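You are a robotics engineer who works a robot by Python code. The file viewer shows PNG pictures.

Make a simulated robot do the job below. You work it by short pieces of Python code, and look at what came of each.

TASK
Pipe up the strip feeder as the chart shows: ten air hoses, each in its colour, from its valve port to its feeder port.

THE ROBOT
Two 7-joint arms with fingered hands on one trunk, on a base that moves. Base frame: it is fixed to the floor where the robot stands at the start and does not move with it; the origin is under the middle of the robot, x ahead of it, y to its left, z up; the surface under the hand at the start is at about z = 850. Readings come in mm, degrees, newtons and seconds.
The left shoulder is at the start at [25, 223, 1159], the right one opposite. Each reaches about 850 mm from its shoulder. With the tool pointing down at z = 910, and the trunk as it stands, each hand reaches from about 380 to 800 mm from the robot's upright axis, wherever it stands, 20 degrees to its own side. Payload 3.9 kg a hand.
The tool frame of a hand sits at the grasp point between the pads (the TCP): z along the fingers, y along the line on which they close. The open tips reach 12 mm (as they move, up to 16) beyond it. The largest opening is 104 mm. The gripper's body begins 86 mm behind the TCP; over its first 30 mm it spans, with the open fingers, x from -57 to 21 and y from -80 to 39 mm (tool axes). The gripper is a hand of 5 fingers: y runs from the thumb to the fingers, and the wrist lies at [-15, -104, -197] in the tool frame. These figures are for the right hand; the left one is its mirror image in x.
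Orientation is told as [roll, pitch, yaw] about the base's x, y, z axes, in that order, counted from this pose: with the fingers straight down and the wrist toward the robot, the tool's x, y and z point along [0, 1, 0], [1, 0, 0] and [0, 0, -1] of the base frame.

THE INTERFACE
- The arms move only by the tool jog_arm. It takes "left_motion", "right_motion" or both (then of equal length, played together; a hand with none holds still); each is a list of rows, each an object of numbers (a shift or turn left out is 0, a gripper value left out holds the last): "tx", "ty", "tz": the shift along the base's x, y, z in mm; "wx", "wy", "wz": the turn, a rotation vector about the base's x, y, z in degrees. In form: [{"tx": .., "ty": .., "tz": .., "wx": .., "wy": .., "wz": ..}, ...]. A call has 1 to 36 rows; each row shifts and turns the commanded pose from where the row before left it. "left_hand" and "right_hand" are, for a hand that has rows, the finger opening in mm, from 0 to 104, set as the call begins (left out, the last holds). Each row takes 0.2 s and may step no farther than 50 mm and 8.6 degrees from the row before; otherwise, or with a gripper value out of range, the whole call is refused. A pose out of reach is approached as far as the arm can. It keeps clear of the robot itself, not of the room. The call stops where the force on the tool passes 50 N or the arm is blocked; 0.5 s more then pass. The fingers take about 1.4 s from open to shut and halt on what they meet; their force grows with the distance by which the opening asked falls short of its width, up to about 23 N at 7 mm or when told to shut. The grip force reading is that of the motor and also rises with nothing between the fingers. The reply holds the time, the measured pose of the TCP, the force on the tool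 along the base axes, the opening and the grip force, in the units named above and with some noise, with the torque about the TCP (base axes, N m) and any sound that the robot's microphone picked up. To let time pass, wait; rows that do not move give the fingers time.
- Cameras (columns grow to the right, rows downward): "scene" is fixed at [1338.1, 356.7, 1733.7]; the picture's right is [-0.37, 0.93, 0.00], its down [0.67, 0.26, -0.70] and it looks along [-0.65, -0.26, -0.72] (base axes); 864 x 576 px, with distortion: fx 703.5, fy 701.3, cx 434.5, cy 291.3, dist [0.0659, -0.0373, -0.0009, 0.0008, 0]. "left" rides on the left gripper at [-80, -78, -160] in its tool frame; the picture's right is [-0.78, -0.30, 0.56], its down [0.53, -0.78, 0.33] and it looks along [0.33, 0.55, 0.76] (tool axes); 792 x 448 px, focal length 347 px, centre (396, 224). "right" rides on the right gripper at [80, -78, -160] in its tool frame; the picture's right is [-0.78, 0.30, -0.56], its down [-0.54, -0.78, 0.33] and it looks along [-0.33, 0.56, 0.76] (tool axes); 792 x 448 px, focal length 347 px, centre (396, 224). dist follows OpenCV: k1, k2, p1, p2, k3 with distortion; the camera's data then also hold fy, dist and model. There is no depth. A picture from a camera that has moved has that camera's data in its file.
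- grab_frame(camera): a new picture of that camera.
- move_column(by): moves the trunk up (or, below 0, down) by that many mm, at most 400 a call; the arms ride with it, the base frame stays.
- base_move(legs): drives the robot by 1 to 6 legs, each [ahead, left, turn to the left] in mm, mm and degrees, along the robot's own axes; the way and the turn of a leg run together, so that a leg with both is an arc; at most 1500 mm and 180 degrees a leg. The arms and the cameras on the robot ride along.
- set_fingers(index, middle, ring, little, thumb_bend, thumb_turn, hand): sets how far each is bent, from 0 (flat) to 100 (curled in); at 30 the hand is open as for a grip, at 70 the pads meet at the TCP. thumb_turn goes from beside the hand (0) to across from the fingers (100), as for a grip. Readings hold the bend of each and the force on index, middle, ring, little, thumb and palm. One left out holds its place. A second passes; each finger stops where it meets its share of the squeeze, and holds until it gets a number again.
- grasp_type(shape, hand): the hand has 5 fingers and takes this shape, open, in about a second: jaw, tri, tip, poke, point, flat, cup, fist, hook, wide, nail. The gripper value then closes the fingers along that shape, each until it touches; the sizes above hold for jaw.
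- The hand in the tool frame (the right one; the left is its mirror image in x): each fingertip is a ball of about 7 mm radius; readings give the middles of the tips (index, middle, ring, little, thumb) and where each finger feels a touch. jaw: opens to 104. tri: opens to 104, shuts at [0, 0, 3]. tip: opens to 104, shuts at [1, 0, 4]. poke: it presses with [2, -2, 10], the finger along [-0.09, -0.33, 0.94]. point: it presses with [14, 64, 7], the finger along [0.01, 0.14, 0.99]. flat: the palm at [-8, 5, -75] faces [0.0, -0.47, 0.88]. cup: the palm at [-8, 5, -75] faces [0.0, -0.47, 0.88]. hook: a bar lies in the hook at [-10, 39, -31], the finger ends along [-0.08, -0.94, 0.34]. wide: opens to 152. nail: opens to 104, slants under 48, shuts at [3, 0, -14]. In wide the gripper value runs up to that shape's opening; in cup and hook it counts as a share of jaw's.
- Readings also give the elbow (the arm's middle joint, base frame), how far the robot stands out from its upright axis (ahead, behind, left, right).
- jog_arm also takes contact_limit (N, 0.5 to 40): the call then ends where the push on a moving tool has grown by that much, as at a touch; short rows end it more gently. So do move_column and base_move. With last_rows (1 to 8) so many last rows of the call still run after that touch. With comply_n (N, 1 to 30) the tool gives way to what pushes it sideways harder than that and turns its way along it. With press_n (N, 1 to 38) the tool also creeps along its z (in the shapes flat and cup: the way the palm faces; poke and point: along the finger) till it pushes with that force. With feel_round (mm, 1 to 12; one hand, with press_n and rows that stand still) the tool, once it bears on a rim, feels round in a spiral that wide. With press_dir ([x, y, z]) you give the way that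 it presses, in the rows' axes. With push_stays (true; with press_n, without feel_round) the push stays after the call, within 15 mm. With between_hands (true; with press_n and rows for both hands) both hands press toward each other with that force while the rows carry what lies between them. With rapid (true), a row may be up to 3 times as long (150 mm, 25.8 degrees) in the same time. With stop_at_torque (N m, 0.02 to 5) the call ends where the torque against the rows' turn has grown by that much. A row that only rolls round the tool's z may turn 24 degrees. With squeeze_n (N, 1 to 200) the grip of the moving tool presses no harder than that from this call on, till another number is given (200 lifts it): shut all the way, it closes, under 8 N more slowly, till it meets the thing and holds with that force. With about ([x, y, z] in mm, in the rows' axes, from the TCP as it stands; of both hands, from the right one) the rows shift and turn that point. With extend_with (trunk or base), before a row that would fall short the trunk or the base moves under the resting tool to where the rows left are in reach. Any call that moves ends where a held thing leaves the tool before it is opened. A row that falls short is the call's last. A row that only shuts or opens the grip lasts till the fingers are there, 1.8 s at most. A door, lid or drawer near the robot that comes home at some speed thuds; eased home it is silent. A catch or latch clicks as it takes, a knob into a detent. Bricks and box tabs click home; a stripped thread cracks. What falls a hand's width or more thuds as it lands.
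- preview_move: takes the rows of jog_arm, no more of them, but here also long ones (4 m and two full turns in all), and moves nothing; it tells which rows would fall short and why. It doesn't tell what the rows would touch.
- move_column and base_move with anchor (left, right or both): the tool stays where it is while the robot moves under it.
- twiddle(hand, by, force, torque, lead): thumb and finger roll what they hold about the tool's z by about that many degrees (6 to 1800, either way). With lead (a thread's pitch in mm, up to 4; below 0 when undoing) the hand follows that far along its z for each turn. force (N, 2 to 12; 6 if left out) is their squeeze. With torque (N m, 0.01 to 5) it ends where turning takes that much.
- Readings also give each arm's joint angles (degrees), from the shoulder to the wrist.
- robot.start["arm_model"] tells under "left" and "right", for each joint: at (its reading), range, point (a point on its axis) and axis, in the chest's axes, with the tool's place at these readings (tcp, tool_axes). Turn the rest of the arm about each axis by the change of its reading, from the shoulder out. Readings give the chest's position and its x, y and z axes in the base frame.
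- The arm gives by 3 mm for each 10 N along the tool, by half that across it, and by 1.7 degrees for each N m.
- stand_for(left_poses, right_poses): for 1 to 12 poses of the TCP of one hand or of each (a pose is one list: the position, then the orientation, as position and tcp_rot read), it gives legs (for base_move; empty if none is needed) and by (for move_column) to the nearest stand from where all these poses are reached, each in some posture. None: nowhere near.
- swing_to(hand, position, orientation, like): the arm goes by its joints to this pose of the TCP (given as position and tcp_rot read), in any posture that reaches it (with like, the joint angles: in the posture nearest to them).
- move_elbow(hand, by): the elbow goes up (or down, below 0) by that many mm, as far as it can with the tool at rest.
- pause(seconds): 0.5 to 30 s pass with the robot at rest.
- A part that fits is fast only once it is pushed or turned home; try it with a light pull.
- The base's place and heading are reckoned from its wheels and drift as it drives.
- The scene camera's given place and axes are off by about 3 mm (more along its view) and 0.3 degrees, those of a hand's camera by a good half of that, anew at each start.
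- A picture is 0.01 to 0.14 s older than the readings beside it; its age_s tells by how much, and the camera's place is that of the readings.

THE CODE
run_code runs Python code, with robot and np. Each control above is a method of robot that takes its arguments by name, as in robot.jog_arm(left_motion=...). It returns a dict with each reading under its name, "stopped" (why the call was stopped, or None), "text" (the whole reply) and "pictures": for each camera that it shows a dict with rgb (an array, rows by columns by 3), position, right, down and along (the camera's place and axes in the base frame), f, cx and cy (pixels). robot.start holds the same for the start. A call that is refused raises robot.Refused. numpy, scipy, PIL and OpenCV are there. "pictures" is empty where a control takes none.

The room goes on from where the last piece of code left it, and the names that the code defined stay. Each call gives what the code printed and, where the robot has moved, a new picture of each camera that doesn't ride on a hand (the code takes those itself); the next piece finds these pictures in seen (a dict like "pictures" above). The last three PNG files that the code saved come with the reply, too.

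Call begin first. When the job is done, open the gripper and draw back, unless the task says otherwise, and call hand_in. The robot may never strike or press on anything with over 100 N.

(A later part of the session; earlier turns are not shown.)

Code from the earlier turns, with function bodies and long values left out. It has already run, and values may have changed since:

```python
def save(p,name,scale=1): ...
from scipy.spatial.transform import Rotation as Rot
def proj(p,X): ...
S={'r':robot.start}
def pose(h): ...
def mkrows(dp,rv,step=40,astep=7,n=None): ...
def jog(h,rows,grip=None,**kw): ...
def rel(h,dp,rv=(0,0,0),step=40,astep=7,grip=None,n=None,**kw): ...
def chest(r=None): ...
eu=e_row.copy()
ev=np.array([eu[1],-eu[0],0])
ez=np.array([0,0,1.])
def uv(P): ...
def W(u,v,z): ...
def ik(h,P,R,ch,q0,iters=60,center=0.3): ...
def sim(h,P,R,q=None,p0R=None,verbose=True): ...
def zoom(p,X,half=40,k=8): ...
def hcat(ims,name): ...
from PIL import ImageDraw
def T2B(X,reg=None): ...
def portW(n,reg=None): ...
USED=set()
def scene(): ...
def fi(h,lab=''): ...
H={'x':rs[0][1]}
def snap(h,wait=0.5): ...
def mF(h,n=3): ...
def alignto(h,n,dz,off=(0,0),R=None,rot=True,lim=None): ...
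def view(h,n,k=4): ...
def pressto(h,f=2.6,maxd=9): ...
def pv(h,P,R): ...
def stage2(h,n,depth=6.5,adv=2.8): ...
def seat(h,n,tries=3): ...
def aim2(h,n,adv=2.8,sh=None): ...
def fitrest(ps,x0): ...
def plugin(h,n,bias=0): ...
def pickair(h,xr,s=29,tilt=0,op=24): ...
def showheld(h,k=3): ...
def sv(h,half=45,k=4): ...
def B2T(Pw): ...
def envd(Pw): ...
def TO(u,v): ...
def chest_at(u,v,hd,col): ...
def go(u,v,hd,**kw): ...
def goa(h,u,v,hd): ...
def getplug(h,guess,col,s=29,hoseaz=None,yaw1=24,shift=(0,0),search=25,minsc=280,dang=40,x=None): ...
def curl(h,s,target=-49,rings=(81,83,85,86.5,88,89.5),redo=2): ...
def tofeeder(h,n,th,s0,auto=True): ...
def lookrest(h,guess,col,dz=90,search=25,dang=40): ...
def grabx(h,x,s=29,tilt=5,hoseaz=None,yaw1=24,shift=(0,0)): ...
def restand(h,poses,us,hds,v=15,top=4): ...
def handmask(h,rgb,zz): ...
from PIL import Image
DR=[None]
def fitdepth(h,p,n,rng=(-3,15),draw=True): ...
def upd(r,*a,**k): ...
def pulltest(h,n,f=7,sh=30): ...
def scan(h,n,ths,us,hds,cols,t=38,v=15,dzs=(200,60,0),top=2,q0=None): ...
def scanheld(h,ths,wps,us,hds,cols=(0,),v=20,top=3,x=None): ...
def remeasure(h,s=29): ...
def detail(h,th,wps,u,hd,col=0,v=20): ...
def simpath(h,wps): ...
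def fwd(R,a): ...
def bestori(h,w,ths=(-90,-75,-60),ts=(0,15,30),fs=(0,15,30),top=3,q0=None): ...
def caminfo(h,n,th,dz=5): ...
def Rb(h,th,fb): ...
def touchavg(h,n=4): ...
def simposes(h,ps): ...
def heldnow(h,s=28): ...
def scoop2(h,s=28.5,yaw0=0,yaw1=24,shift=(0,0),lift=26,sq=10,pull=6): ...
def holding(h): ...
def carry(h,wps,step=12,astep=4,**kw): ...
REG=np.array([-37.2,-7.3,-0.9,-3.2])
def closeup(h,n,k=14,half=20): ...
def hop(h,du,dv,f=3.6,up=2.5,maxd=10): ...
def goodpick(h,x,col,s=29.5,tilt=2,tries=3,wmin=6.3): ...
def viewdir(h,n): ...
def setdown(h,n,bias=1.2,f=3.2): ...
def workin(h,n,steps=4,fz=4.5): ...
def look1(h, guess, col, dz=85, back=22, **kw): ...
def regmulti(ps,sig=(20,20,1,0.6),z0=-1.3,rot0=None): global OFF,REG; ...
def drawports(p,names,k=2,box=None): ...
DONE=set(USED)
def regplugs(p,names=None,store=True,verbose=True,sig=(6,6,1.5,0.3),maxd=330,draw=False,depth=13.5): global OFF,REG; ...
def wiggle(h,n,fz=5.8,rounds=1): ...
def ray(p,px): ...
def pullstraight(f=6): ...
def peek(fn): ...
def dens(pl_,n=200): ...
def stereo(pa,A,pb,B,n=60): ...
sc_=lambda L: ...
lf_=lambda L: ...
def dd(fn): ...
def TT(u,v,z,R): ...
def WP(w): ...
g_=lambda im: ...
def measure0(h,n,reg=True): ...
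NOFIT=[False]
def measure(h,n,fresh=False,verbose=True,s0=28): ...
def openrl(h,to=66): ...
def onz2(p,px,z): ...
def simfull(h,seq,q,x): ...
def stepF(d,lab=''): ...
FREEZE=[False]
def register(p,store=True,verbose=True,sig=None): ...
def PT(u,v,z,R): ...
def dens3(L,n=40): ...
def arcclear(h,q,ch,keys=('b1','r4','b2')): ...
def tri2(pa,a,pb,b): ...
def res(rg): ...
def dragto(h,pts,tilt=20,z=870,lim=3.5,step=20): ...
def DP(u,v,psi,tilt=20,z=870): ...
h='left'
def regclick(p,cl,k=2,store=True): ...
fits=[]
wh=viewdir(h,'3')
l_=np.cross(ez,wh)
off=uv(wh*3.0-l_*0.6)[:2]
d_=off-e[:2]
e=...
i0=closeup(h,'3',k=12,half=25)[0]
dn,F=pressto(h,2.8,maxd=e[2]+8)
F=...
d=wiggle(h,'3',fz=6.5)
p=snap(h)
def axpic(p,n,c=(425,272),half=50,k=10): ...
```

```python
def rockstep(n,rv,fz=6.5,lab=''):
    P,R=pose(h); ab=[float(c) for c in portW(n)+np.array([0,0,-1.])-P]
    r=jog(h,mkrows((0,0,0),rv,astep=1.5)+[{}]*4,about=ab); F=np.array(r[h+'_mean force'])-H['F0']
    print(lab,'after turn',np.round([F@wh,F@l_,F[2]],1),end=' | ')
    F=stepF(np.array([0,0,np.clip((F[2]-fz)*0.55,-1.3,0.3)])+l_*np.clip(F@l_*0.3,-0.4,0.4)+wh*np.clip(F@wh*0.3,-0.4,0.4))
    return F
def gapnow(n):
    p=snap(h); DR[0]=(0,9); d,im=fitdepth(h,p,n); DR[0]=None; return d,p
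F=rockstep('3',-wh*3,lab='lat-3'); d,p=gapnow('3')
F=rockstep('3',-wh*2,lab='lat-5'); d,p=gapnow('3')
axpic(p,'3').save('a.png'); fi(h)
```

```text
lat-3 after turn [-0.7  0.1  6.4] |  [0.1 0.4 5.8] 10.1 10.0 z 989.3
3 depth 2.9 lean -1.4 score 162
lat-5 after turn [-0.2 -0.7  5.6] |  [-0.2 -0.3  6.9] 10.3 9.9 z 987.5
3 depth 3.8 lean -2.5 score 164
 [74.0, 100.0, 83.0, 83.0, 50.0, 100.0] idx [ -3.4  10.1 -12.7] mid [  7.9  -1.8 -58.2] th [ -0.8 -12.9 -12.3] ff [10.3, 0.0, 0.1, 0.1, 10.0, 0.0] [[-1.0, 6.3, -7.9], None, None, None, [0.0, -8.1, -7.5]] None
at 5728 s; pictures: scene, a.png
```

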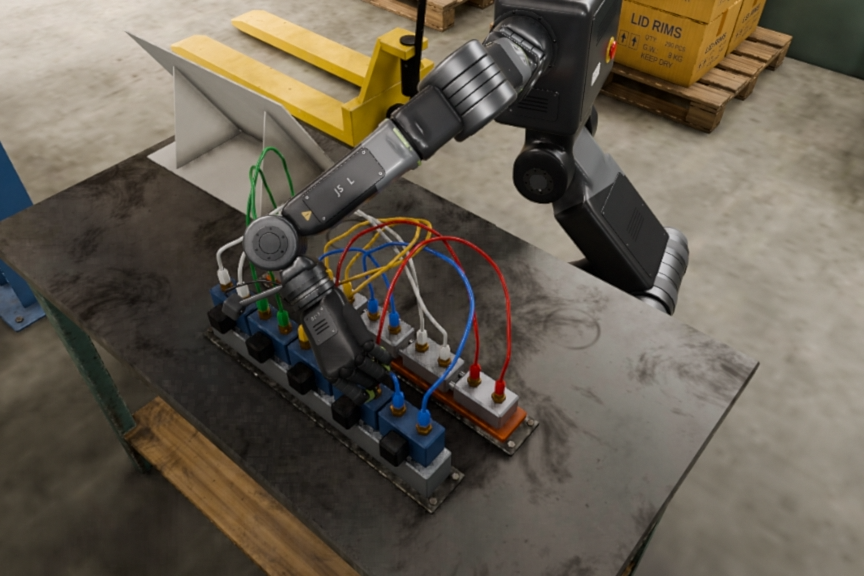

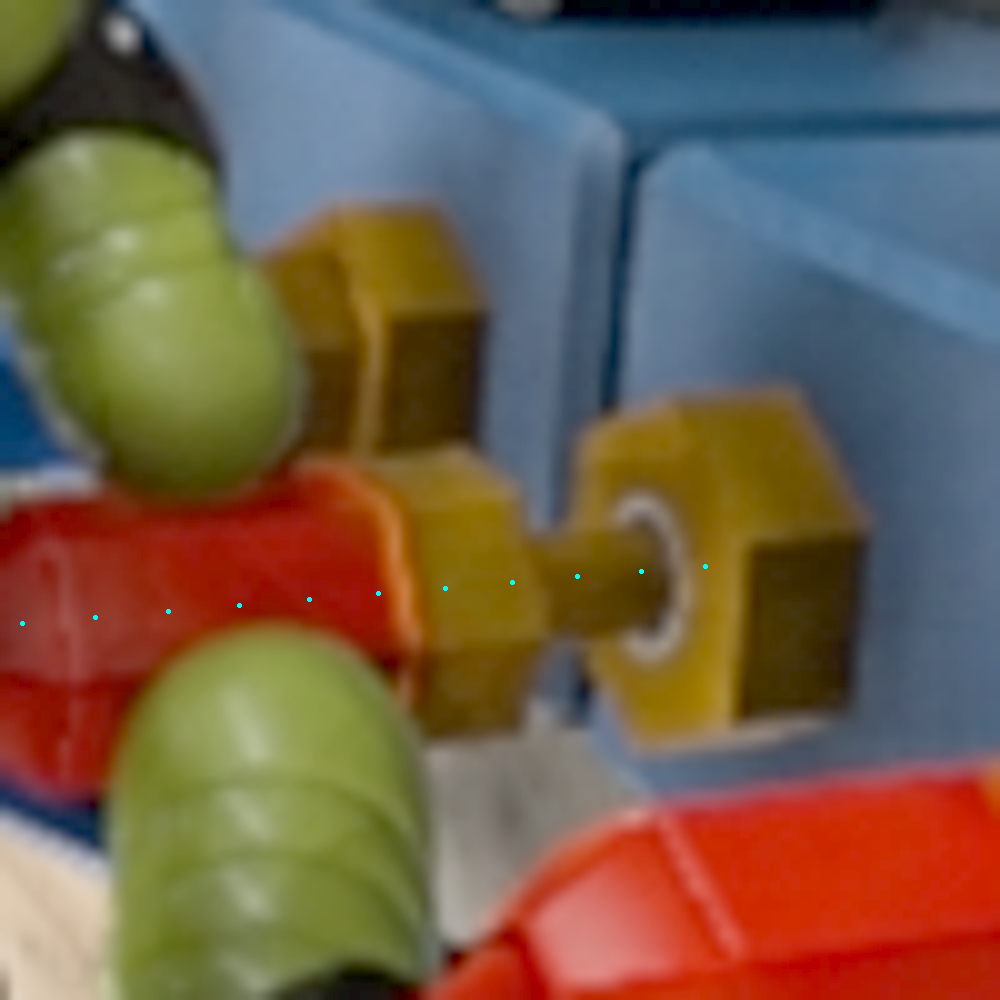

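```python
F=rockstep('3',wh*2.5,lab='lat0',fz=6.8); d,p=gapnow('3')
for k,a in enumerate((3.5,3.0,-3.5,-3.0,-3.5,3.5)):
    F=rockstep('3',l_*a,lab='view%+.1f'%a,fz=6.8); d,p=gapnow('3')
    if d>6.3 or S['r']['left_finger forces'][4]<6: break
axpic(p,'3').save('a.png'); fi(h)
```

```text
lat0 after turn [ 0.2 -1.1  7.2] |  [ 0.6 -0.2  7.8] 11.0 9.7 z 987.7
3 depth 4.4 lean -1.3 score 160
view+3.5 after turn [-0.9 -0.3  6.8] |  [-0.8 -0.5  6.4] 11.5 10.3 z 986.4
3 depth 4.4 lean -1.0 score 169
view+3.0 after turn [-2.6 -0.   6.1] |  [-2.1 -0.   7.5] 11.8 10.8 z 986.0
3 depth 2.3 lean -3.4 score 168
view-3.5 after turn [-0.7  0.4  6.6] |  [0.  0.3 6.5] 11.0 10.0 z 986.4
3 depth 3.7 lean -1.4 score 165
view-3.0 after turn [-0.2 -0.8  5.9] |  [ 0.3 -0.4  6.1] 11.2 9.4 z 986.5
3 depth 5.9 lean -2.8 score 157
view-3.5 after turn [-0.4  0.1  4.6] |  [-0.1  0.8  5.7] 10.2 9.0 z 985.8
3 depth 6.0 lean -0.3 score 157
view+3.5 after turn [-2.   0.2  6.3] |  [-1.8 -0.1  6.3] 11.2 10.6 z 986.1
3 depth 6.5 lean -0.9 score 161
 [74.0, 100.0, 83.0, 83.0, 50.0, 100.0] idx [ -3.4  10.1 -12.7] mid [  7.9  -1.8 -58.2] th [ -0.8 -13.2 -11.9] ff [11.2, 0.0, 0.0, 0.0, 10.6, 0.0] [[-1.4, 5.8, -8.2], None, None, None, [-0.2, -7.5, -6.9]] None
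at 5765 s; pictures: scene, a.png
```

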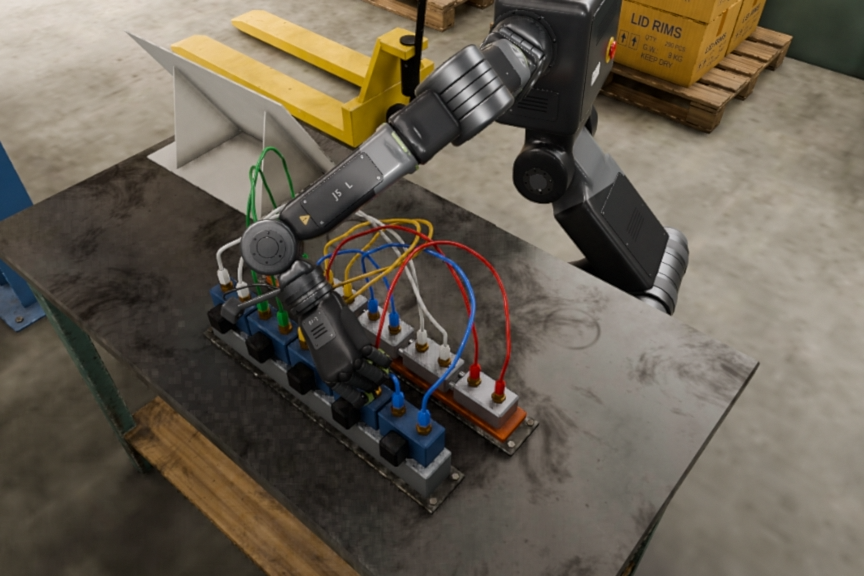

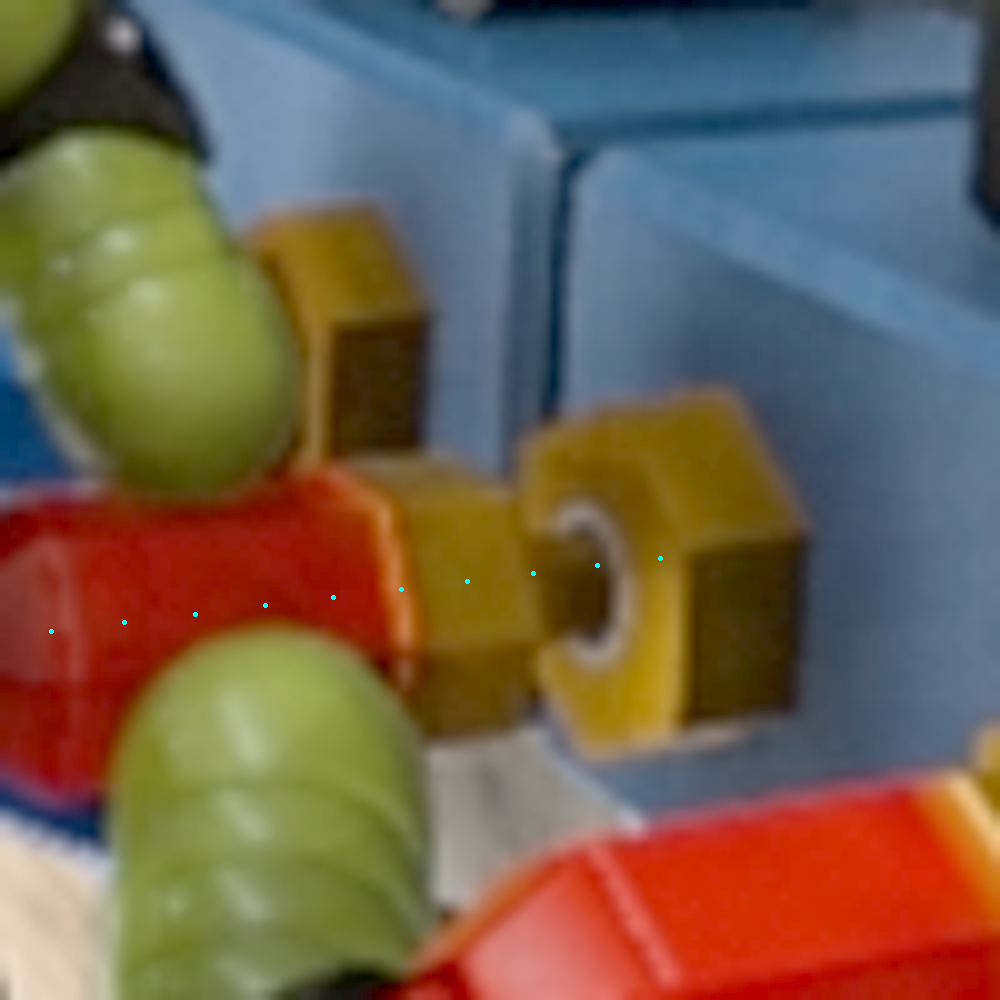

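```python
F=rockstep('3',-l_*2.0,lab='back',fz=6.8)
F=stepF(np.array([0,0,np.clip((F[2]-6.8)*0.55,-1.0,0.3)])+l_*np.clip(F@l_*0.3,-0.4,0.4)+wh*np.clip(F@wh*0.3,-0.4,0.4))
d,p=gapnow('3')
openrl(h,74)
d,p=gapnow('3'); i0=closeup(h,'3',k=10,half=23)[0]
if d>5.8:
    DR[0]=(1,10); d2,im=stage2(h,'3',6.8); hcat([i0,g_(im),closeup(h,'3',k=10,half=23)[0]],'a.png'); save(snap(h),'b.png')
else: hcat([i0],'a.png')
```

```text
back after turn [-0.5  0.5  6. ] |  [0.1 0.6 6. ] 10.6 9.7 z 986.3
 [ 0.7 -0.3  7.1] 11.3 9.4 z 983.9
3 depth 7.2 lean -3.6 score 156
[74.0, 100.0, 76.0, 76.0, 50.0, 100.0] [11.5, 0.0, 0.1, 0.1, 8.9, 0.0] [0.1, -0.3, 7.6] [[25.0, -5.4, -12.1], [36.9, -3.0, -20.7]]
3 depth 6.8 lean -1.3 score 152
3 depth 6.1 lean -3.3 score 207
pinch error [-0.9  1.   0.3]
at 5793 s; pictures: scene, a.png, b.png
```

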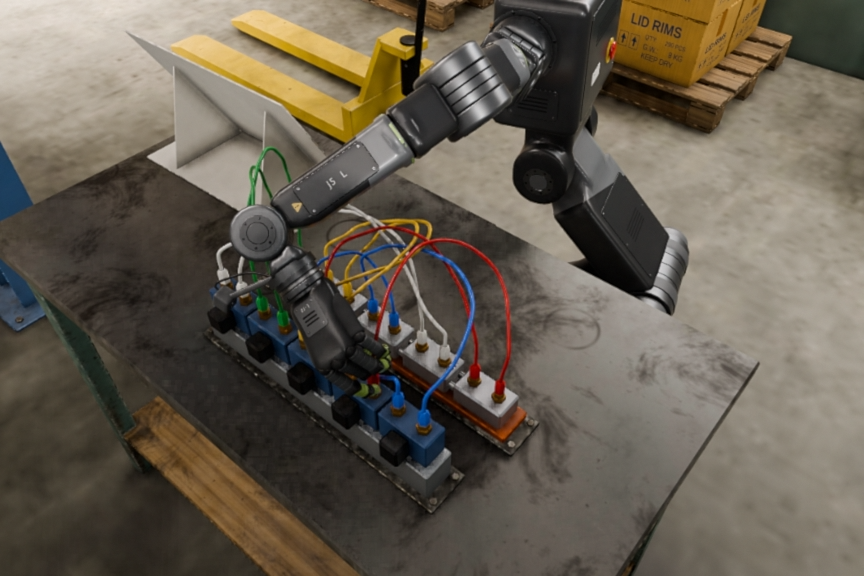

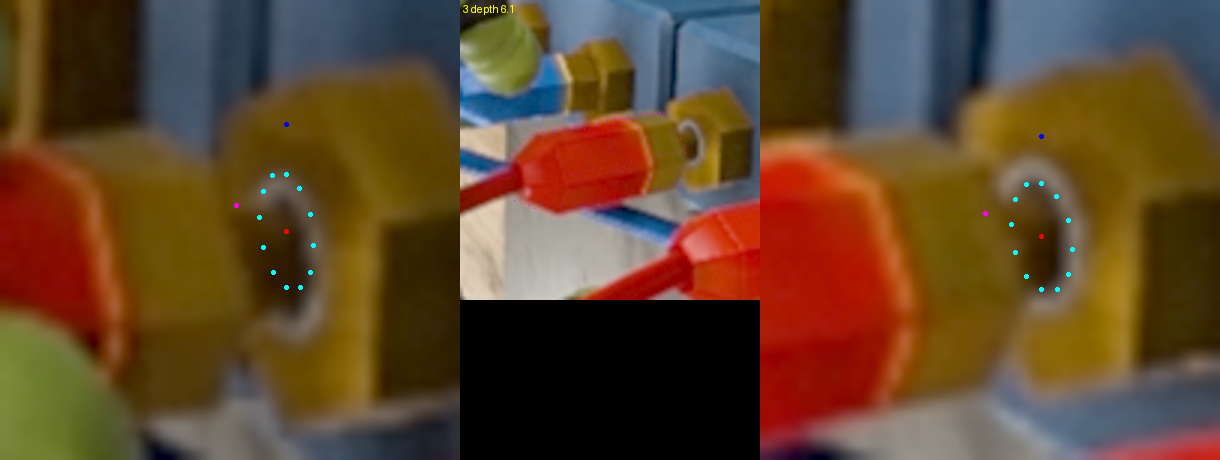

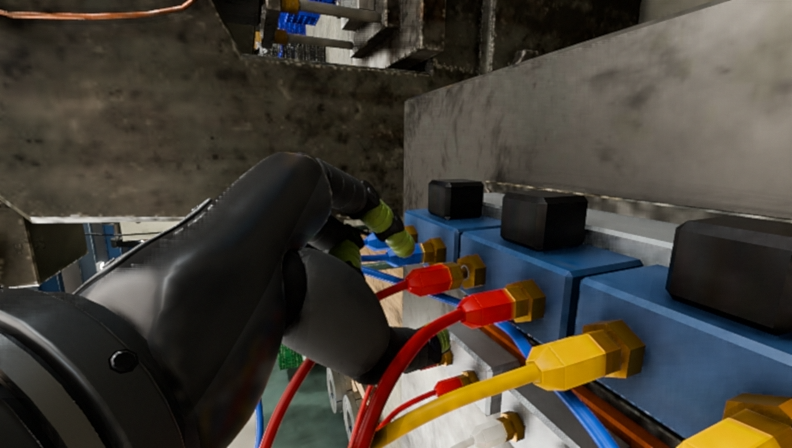

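```python
FREEZE[0]=False; NOFIT[0]=False
DR[0]=(3,15)
d,im=aim2(h,'3'); print(REG)
ok,d,im=seat(h,'3'); print(ok,d)
hcat([g_(im),closeup(h,'3',k=10,half=23)[0]],'a.png'); save(snap(h),'b.png')
```

```text
3 depth 6.4 lean -2.1 score 208
pinch error [-0.   0.3 -0.5]
[-69.6 -30.5  -1.1  -5.7]
closed 22.1 [10.8, 0.0, 0.0, 0.0, 14.2, 0.1]
   [sound] ['heard: snap']
['heard: snap']
push 8/1 12/1 15/1 14/0 dz -7.0 True
3 depth 13.9 lean 0.4 score 212
True 13.916433651057552
at 5814 s; pictures: scene, a.png, b.png
```

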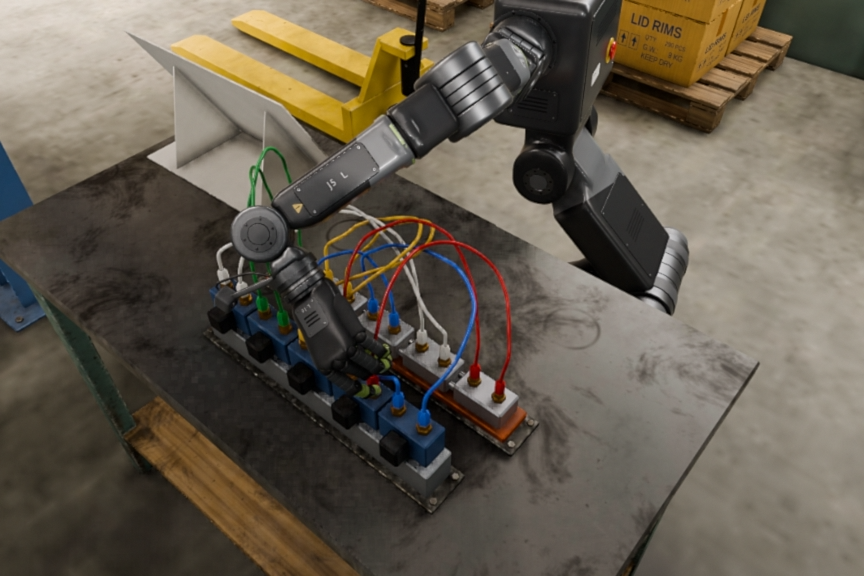

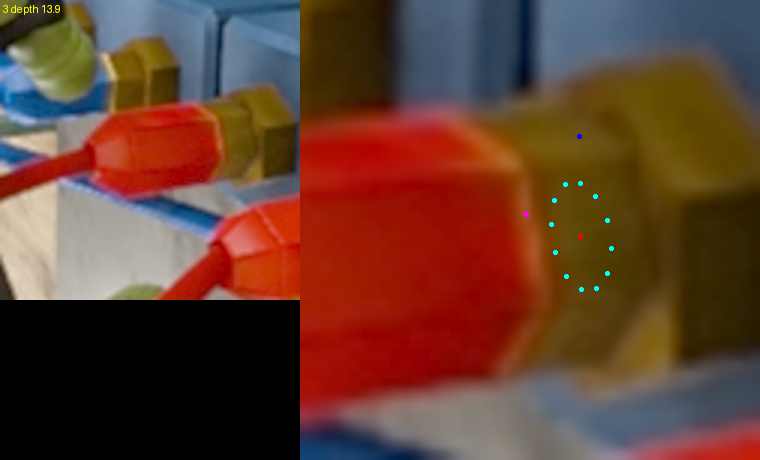

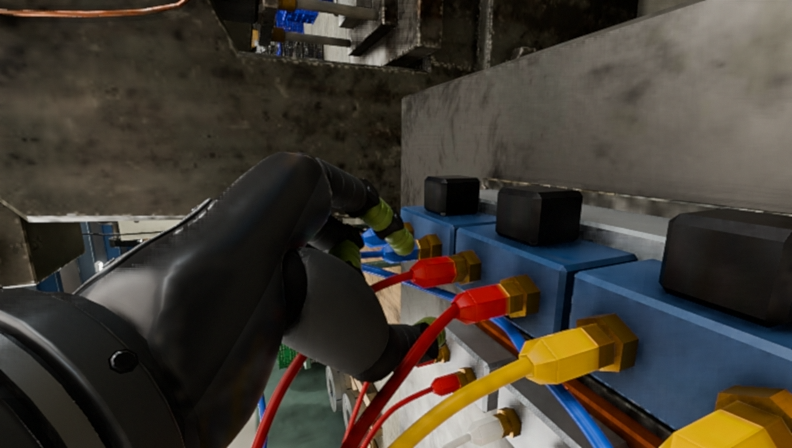

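```python
DR[0]=None; DONE.add('3'); USED.add('3')
r=rel(h,np.array([0,0,12.]),step=6,contact_limit=8); print(r['stopped'])
openrl(h,54)
r=rel(h,W(-8,14,50)-W(0,0,0),step=12,contact_limit=8); print(r['stopped'],r['left_force'],r['left_joint angles'])
pa=snap(h); save(pa,'a.png')
r=upd(robot.move_column(by=100,contact_limit=8)); print(r['stopped'],r['left_force'],B2T(pose(h)[0]))
pb=snap(h); save(pb,'b.png')
```

```text
None
[56.0, 100.0, 54.0, 56.0, 55.0, 99.0] [0.0, 0.0, 0.1, 0.0, 0.0, 0.1] [0.2, 0.1, 0.1] [[27.9, 28.5, -1.0], [41.8, 28.3, -11.6]]
None [0.3, -0.4, 0.2] [21.9, 118.1, -57.2, 60.3, 83.9, -96.9, 60.2]
None [0.9, 0.2, -0.6] [ 331.7  788.6 1169.3]
at 5830 s; pictures: scene, a.png, b.png
```

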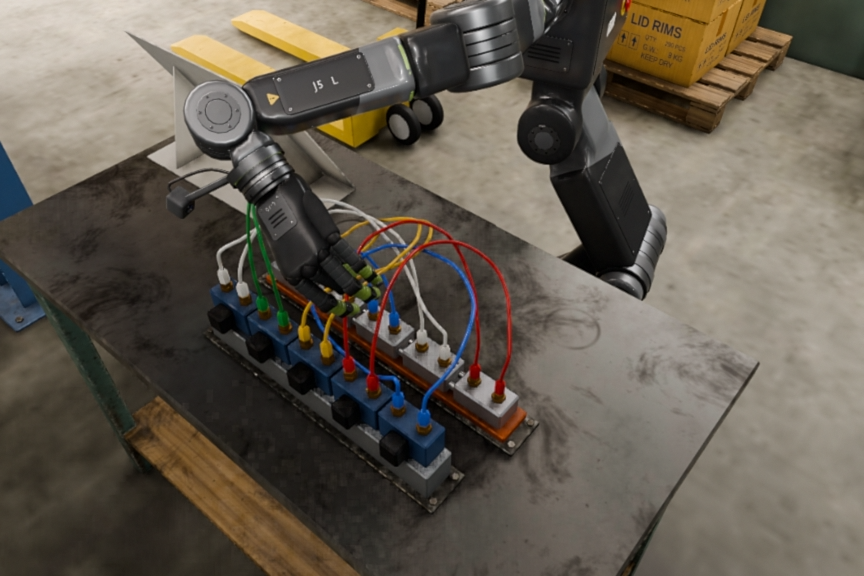

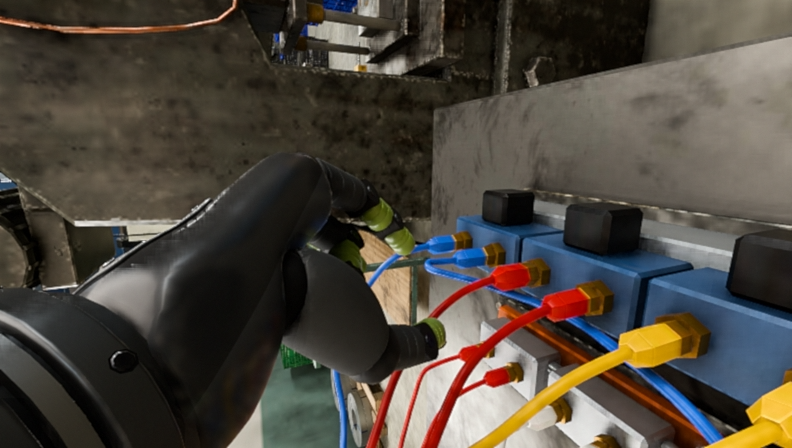

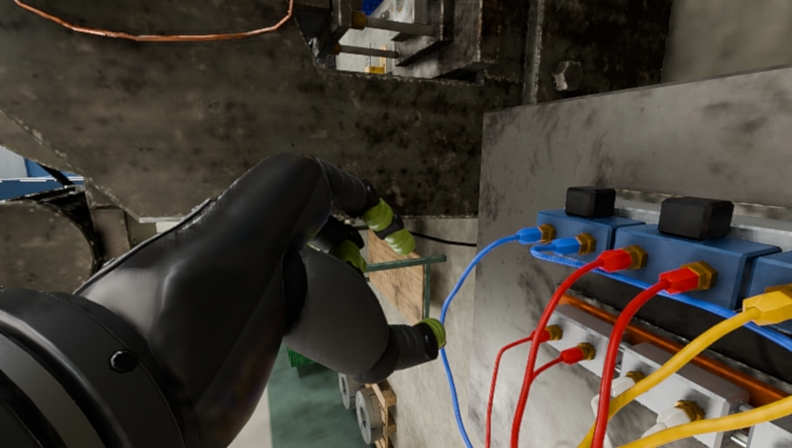

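```python
print(regplugs(pb,sig=(5,5,1.2,0.5),maxd=400))
ps=scene()
Image.fromarray(ps['rgb']).crop((280,290,460,450)).resize((1080,960),Image.LANCZOS).save('a.png')
ia=Image.fromarray(pa['rgb']).crop((400,200,792,448)).resize((1176,744),Image.LANCZOS); ib=Image.fromarray(pb['rgb']).crop((500,190,792,438)).resize((876,744),Image.LANCZOS)
hcat([g_(ia),g_(ib)],'b.png')
```

```text
regplugs [-66.1 -33.6  -2.9  -6.1] {'1': 191, '2': 181, '3': 216, '4': 226, 'B': 213, 'C': 153, 'D': 140} {}
[-66.1 -33.6  -2.9  -6.1]
at 5832 s; pictures: a.png
```

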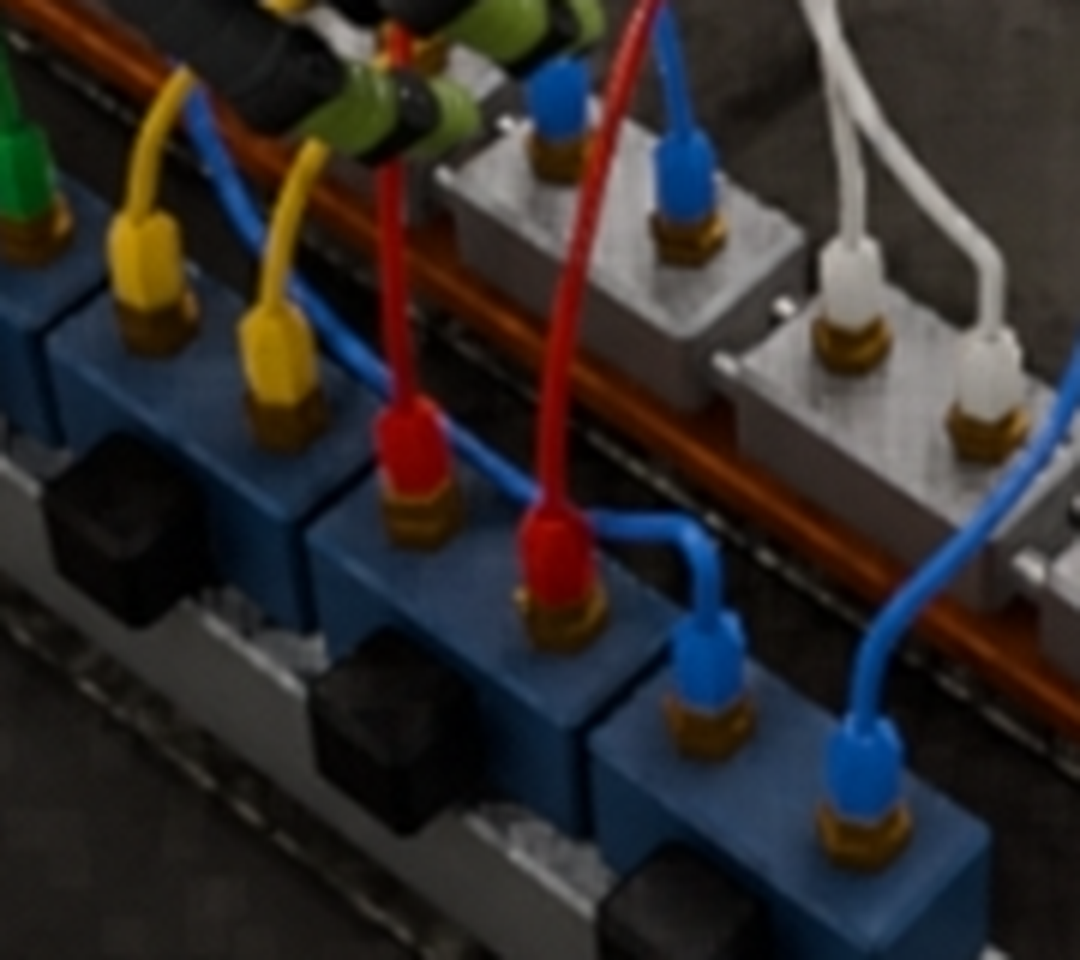

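```python
r=robot.pause(seconds=0.5)
print(r['text'][:1500])
```

```text
clock: 5834.2
left_position: [808.3, 0.2, 1167.0]
left_tcp_rot: [39.1, -0.1, 26.2]
left_force: [0.2, 0.4, -0.5]
left_mean force: [-0.13, 0.04, -0.39]
left_torque: [0.01, 0.01, 0.02]
left_gripper_width: 39.8
left_gripper_force: 0.1
left_shape: fingers
left_bend: [56.0, 100.0, 54.0, 56.0, 55.0, 99.0]
left_finger forces: [0.0, 0.1, 0.0, 0.0, 0.0, 0.0]
left_fingertips: [[-5.8, 24.8, 4.6], [8.5, -1.3, -58.8], [27.9, 28.5, -1.0], [43.3, 28.2, -12.5], [-2.7, -28.8, 2.9]]
left_joint angles: [32.9, 111.4, -52.5, 58.6, 67.2, -107.1, 58.0]
left_elbow: [554.5, 73.6, 1350.4]
right_position: [-356.4, -239.4, 1313.9]
right_tcp_rot: [0.2, -30.0, -98.2]
right_force: [-0.3, -0.1, -0.3]
right_mean force: [-0.04, 0.13, 0.06]
right_torque: [-0.01, 0.0, -0.02]
right_gripper_width: 95.0
right_gripper_force: 0.2
right_shape: nail
right_bend: [32.0, 93.0, 95.0, 96.0, 33.0, 97.0]
right_finger forces: [0.1, 0.1, 0.1, 0.0, 0.0, 0.0]
right_fingertips: [[0.4, 55.1, 4.4], [-8.5, -4.2, -46.9], [-24.3, -7.2, -54.9], [-37.2, -8.1, -61.9], [-0.4, -60.5, 1.6]]
right_joint angles: [61.3, 73.7, -11.8, 132.0, 66.0, -88.3, 43.5]
right_elbow: [-524.1, 83.9, 1226.4]
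trunk travel left (down, up): [-370.0, 21.0]
robot x, y, heading: [24.4, 114.5, -97.7]
stands out: [458.0, 320.0, 863.0, 612.0]
chest position: [29.1, 141.5, 1255.3]
chest axes: [[-0.137, -0.9906, -0.0014], [0.9906, -0.137, -0.0011], [0.0009, -0.0016, 1.0]]
at 5834 s; pictures: scene
```

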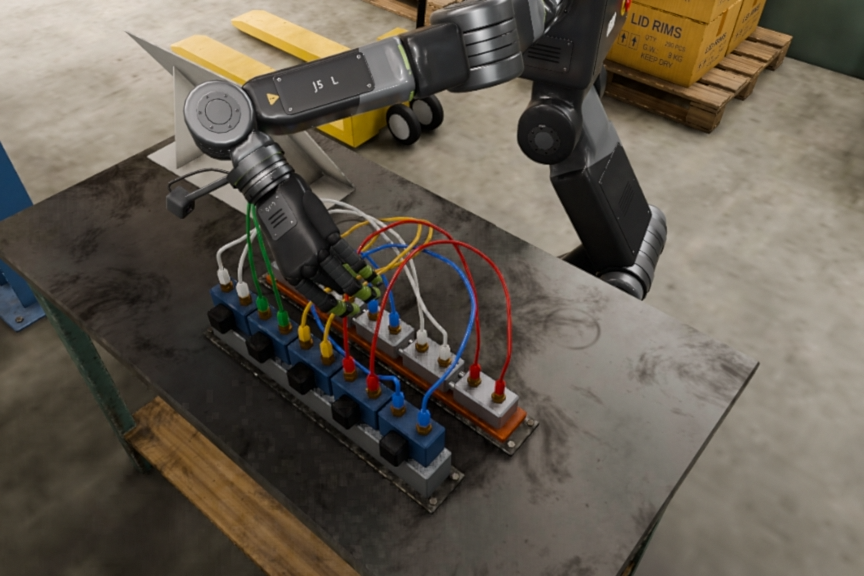

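```python
h='left'
p=snap(h); save(p,'a.png',1.6)
q=scene()
Image.fromarray(q['rgb']).crop((200,180,560,470)).resize((1440,1160),Image.LANCZOS).save('b.png')
```

```text
at 5838 s; pictures: scene, a.png, b.png
```

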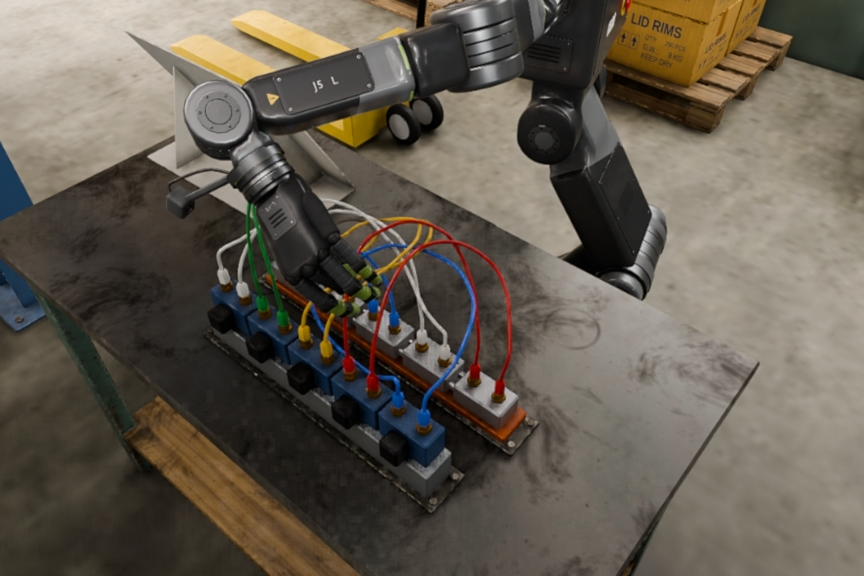

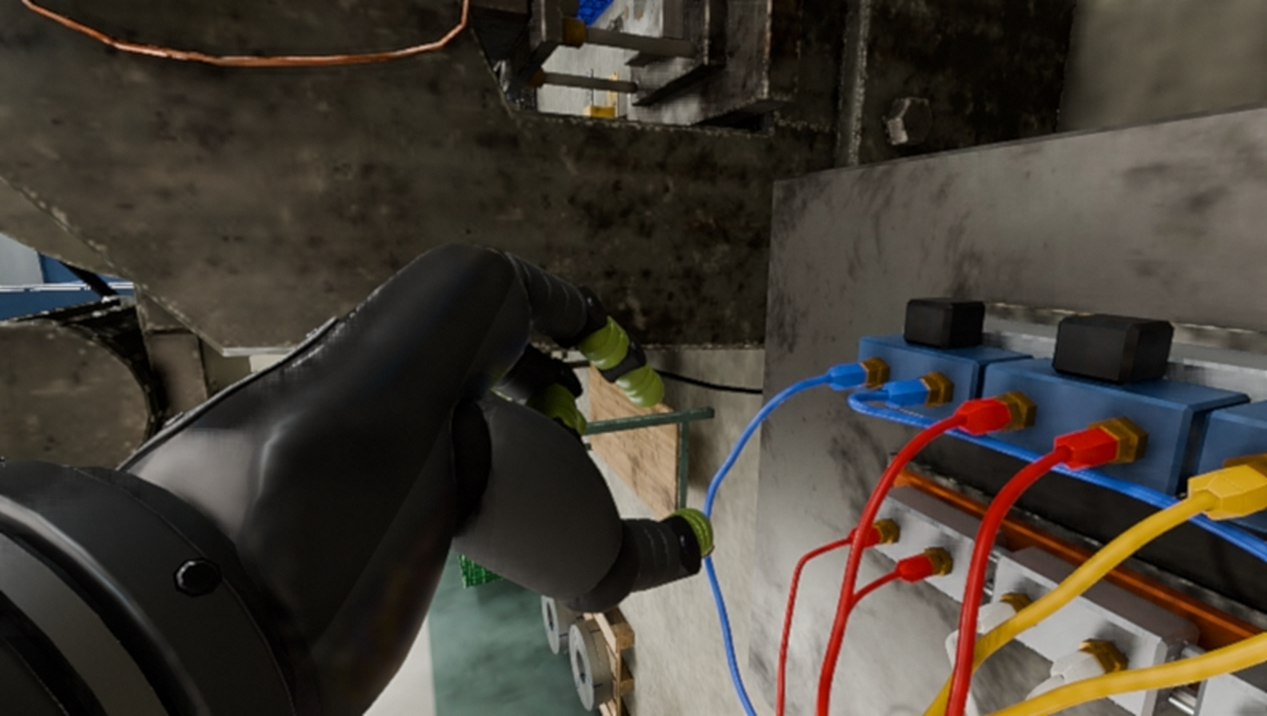

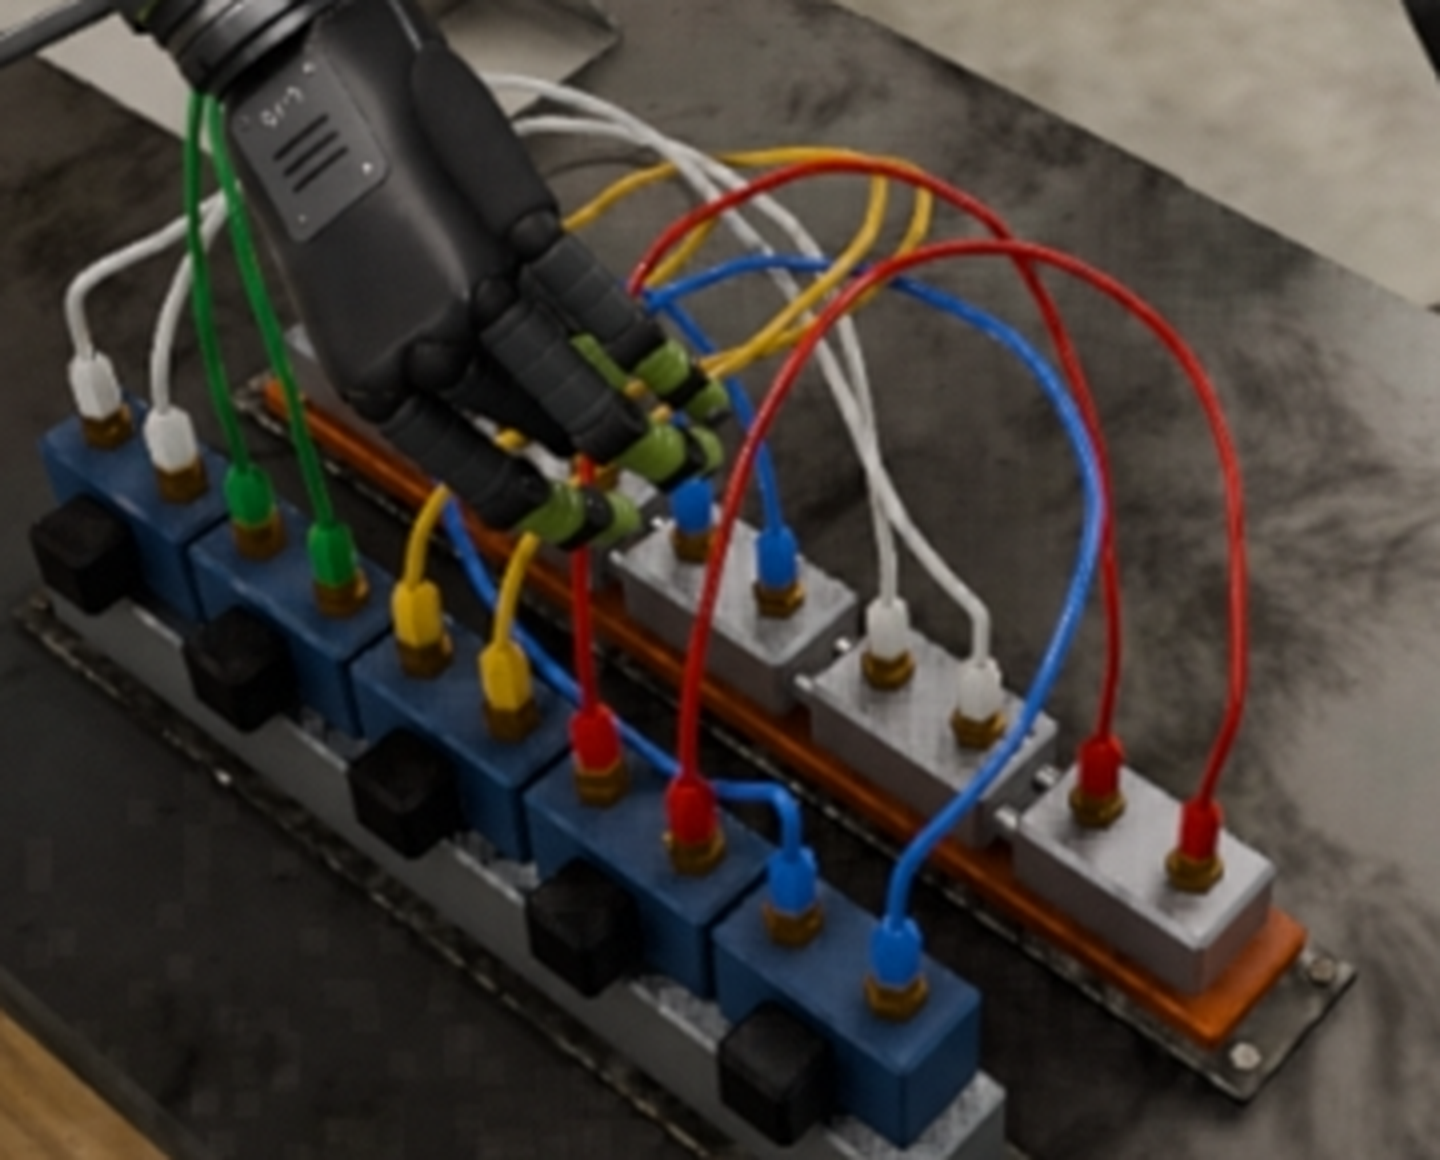

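```python
r0=REG.copy(); regplugs(p,store=False)
A=np.array([(888,395),(866,396),(855,402),(860,409),(890,415),(940,427),(1000,445),(1080,473),(1170,502),(1262,552)])/1.6
B=np.array([(790,850),(790,812),(775,793),(730,790),(680,775),(620,725),(560,680),(520,640)])/4+[200,180]
X,e=stereo(p,A,q,B,n=24)
for x,ee in zip(X,e): print(np.round(B2T(x)),round(ee,1))
def Rback(tilt,az=0):
    # fingers point toward -v (az turns toward +u) and down, index behind/below
    d=-np.cos(np.radians(az))*ev+np.sin(np.radians(az))*eu; t=np.radians(tilt)
    z=d*np.sin(t)-ez*np.cos(t); y=-d*np.cos(t)-ez*np.sin(t)
    return Rot.from_euler('z',REG[3],degrees=True).as_matrix()@np.array([np.cross(y,z),y,z]).T
for tilt in (35,45,55):
    for az in (-20,0,20,35):
        print(tilt,az,end=' '); qq,me,w=sim(h,T2B([350,830,1170]),Rback(tilt,az),verbose=False)
        sim(h,T2B([361,770,1008]),Rback(tilt,az),q=qq,p0R=(T2B([350,830,1170]),Rback(tilt,az)))
```

```text
regplugs [-66.1 -33.7  -2.9  -6.1] {'2': 178, '3': 215, '4': 226, 'D': 142} {}
[ 383.  781. 1002.] 1.3
[ 385.  781. 1014.] 0.3
[ 381.  778. 1024.] 1.9
[ 372.  777. 1020.] 0.0
[ 365.  776. 1014.] 0.4
[ 358.  774. 1007.] 0.2
[ 352.  773. 1001.] 0.0
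[346. 771. 995.] 0.0
[339. 770. 989.] 0.1
[333. 768. 984.] 0.1
[326. 767. 979.] 0.3
[318. 767. 977.] 1.4
[310. 766. 977.] 0.8
[301. 767. 979.] 0.4
[293. 768. 982.] 0.1
[285. 768. 983.] 0.3
[278. 769. 984.] 0.5
[272. 769. 984.] 0.8
[266. 769. 985.] 0.9
[260. 768. 986.] 0.5
[255. 767. 985.] 0.1
[250. 766. 984.] 0.2
[245. 765. 984.] 0.6
[241. 764. 983.] 0.9
35 -20 sim err 0 marg 16 (94, 'palm', 'valves') [101. 120. -94.  50.  81. -89.  24.]
35 0 sim err 115 marg 0 (131, 'palm', 'valves') [ 50.  91.  -9.   2.  51. -86. -25.]
35 20 sim err 101 marg 0 (138, 'palm', 'valves') [ 65.  91. -13.   2.  39. -86. -42.]
35 35 sim err 0 marg 17 (94, 'palm', 'valves') [ 94. 117. -96.  50.  91. -85. -28.]
45 -20 sim err 92 marg 0 (130, 'palm', 'valves') [ 93.  93. -46.   2.  43. -92.  -5.]
45 0 sim err 104 marg 0 (134, 'palm', 'valves') [104.  90. -61.   2.  44. -91. -23.]
45 20 sim err 105 marg 0 (141, 'palm', 'valves') [110.  88. -51.   2.  26. -90. -40.]
45 35 sim err 247 marg 0 (140, 'palm', 'valves') [170.  81. -75.   2. -18. -82. -51.]
55 -20 sim err 64 marg 4 (81, 'palm', 'valves') [ 147.   99.  -43.    7.  -14. -104.   -3.]
55 0 sim err 68 marg 0 (78, 'palm', 'valves') [-66.  86.   2.   6. 152. -97. -18.]
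55 20 sim err 54 marg 2 (78, 'palm', 'valves') [-39.  88.  -9.   7. 128. -96. -34.]
55 35 sim err 40 marg 5 (75, 'palm', 'valves') [-10.  86.   1.   7.  85. -97. -46.]
at 5838 s; pictures: none, as the robot has not moved
```

```python
HS={}
for k,A,B in (('r3',[(960,417),(920,440),(885,485),(860,545),(840,620),(823,710)],[(688,780),(695,680),(712,560),(745,450),(800,345),(870,275)]),
              ('b1',[(830,378),(790,390),(750,425),(718,480),(708,540),(720,620),(750,705)],[(897,920),(910,865),(980,780),(1050,660),(1092,540),(1085,450),(1030,350),(940,295)])):
    X,e=stereo(p,np.array(A)/1.6,q,np.array(B)/4+[200,180],n=10); HS[k]=np.array([B2T(x) for x in X]); print(k,np.round(HS[k]).tolist(),np.round(e,1))
ch=chest(); q0=np.array(S['r'][h+'_joint angles'])
print('shoulder',B2T(ch[0]+ch[1]@np.array([38.8,222.2,0.7])))
for tilt in (35,45,55):
    for az in (-20,0,20):
        R=Rback(tilt,az); out=[]
        for T in ([345,835,1090],[361,800,1040],[361,772,1008],[366,762,1048]):
            qq,err,marg,pts=ik(h,T2B(T),R,ch,q0,iters=80,center=0.1); out.append((round(err),round(marg.min()),np.round(qq).astype(int).tolist()))
        print(tilt,az,out)
```

```text
r3 [[340.0, 782.0, 1003.0], [338.0, 776.0, 1026.0], [334.0, 768.0, 1044.0], [329.0, 758.0, 1060.0], [324.0, 747.0, 1072.0], [320.0, 736.0, 1080.0], [315.0, 723.0, 1089.0], [312.0, 712.0, 1095.0], [308.0, 699.0, 1099.0], [306.0, 684.0, 1105.0]] [1.3 1.4 0.5 0.4 1.3 2.  1.6 0.  1.  4.3]
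b1 [[427.0, 779.0, 1003.0], [430.0, 775.0, 1030.0], [436.0, 755.0, 1051.0], [436.0, 735.0, 1065.0], [434.0, 713.0, 1077.0], [426.0, 691.0, 1085.0], [413.0, 669.0, 1089.0], [399.0, 653.0, 1091.0], [382.0, 641.0, 1092.0], [359.0, 635.0, 1099.0]] [1.6 2.7 3.6 0.6 1.6 1.9 2.3 0.1 0.8 4.9]
shoulder [ 163.3  247.  1258.6]
35 -20 [(12, 5, [53, 97, -45, 7, 83, -92, 5]), (0, 29, [83, 111, -91, 33, 97, -86, 16]), (0, 28, [86, 119, -98, 49, 99, -81, 23]), (0, 25, [78, 122, -91, 53, 101, -83, 24])]
35 0 [(16, 5, [48, 96, -39, 7, 82, -92, -14]), (0, 29, [84, 108, -91, 31, 97, -86, -4]), (0, 30, [86, 117, -98, 47, 99, -81, 3]), (0, 27, [78, 120, -90, 52, 101, -84, 4])]
35 20 [(16, 5, [41, 96, -33, 7, 84, -92, -33]), (0, 29, [83, 107, -90, 31, 98, -86, -23]), (0, 31, [86, 116, -98, 48, 100, -81, -16]), (0, 28, [78, 119, -90, 52, 102, -84, -14])]
45 -20 [(47, 5, [68, 95, -29, 7, 52, -100, 5]), (20, 7, [61, 97, -126, 9, 155, -92, 1]), (0, 17, [103, 105, -103, 19, 90, -95, 8]), (0, 19, [83, 110, -92, 29, 101, -96, 12])]
45 0 [(49, 5, [48, 95, -32, 7, 72, -98, -13]), (35, 0, [28, 91, -109, 2, 164, -95, -20]), (0, 15, [104, 102, -107, 17, 91, -94, -11]), (0, 20, [79, 108, -92, 29, 102, -95, -6])]
45 20 [(45, 5, [25, 94, -20, 7, 81, -97, -32]), (51, 0, [91, 88, -99, 2, 93, -95, -40]), (0, 24, [90, 103, -106, 26, 101, -90, -24]), (0, 23, [74, 109, -91, 35, 104, -92, -21])]
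55 -20 [(82, 5, [84, 94, -22, 7, 29, -107, 4]), (55, 5, [142, 95, -29, 7, -23, -105, -2]), (32, 6, [103, 99, -138, 8, 125, -99, 2]), (26, 0, [65, 98, -141, 9, 164, -101, -1])]
55 0 [(83, 5, [48, 94, -31, 7, 69, -104, -13]), (62, 3, [-35, 79, 87, 20, 33, -112, -13]), (31, 4, [120, 96, -141, 6, 106, -99, -16]), (22, 5, [66, 95, -124, 7, 142, -101, -18])]
55 20 [(73, 5, [1, 93, 1, 7, 79, -102, -31]), (44, 3, [-14, 91, -58, 5, 152, -97, -35]), (20, 1, [58, 90, -142, 9, 163, -94, -35]), (10, 5, [91, 93, -106, 7, 95, -102, -34])]
at 5838 s; pictures: none, as the robot has not moved
```

```python
r=goa(h,270,20,-76)
print(S['r'].get('stopped'), S['r'][h+'_joint angles'], np.round(B2T(pose(h)[0])), np.round(B2T(S['r'][h+'_elbow'])))
p=snap(h); regplugs(p)
drawports(p,['1','2','3','4','5','A','B','C','D']).save('a.png')
R=Rback(42,8)
qq,me,w=sim(h,T2B([348,805,1105]),R)
sim(h,T2B([361,773,1008]),R,q=qq,p0R=(T2B([348,805,1105]),R))
print(pv(h,T2B([348,805,1105]),R))
```

```text
base u,v [267.   -5.7] head -100.6
None [-15.9, 107.0, -3.1, 49.3, 71.0, -115.3, 64.2] [ 327.  791. 1170.] [ 342.  557. 1344.]
regplugs [-68.5 -30.4  -0.7  -6. ] {'2': 186, '3': 216, '4': 231, '5': 228, 'D': 117} {}
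sim err 0 marg 6 (187, 'palm', 'valves') [-13.  98.  -2.  17. 106. -98.  -3.]
sim err 0 marg 28 (89, 'palm', 'valves') [ 40. 104. -78.  46. 125. -77.   6.]
(True, 'every row is in reach')
at 5847 s; pictures: scene, a.png
```

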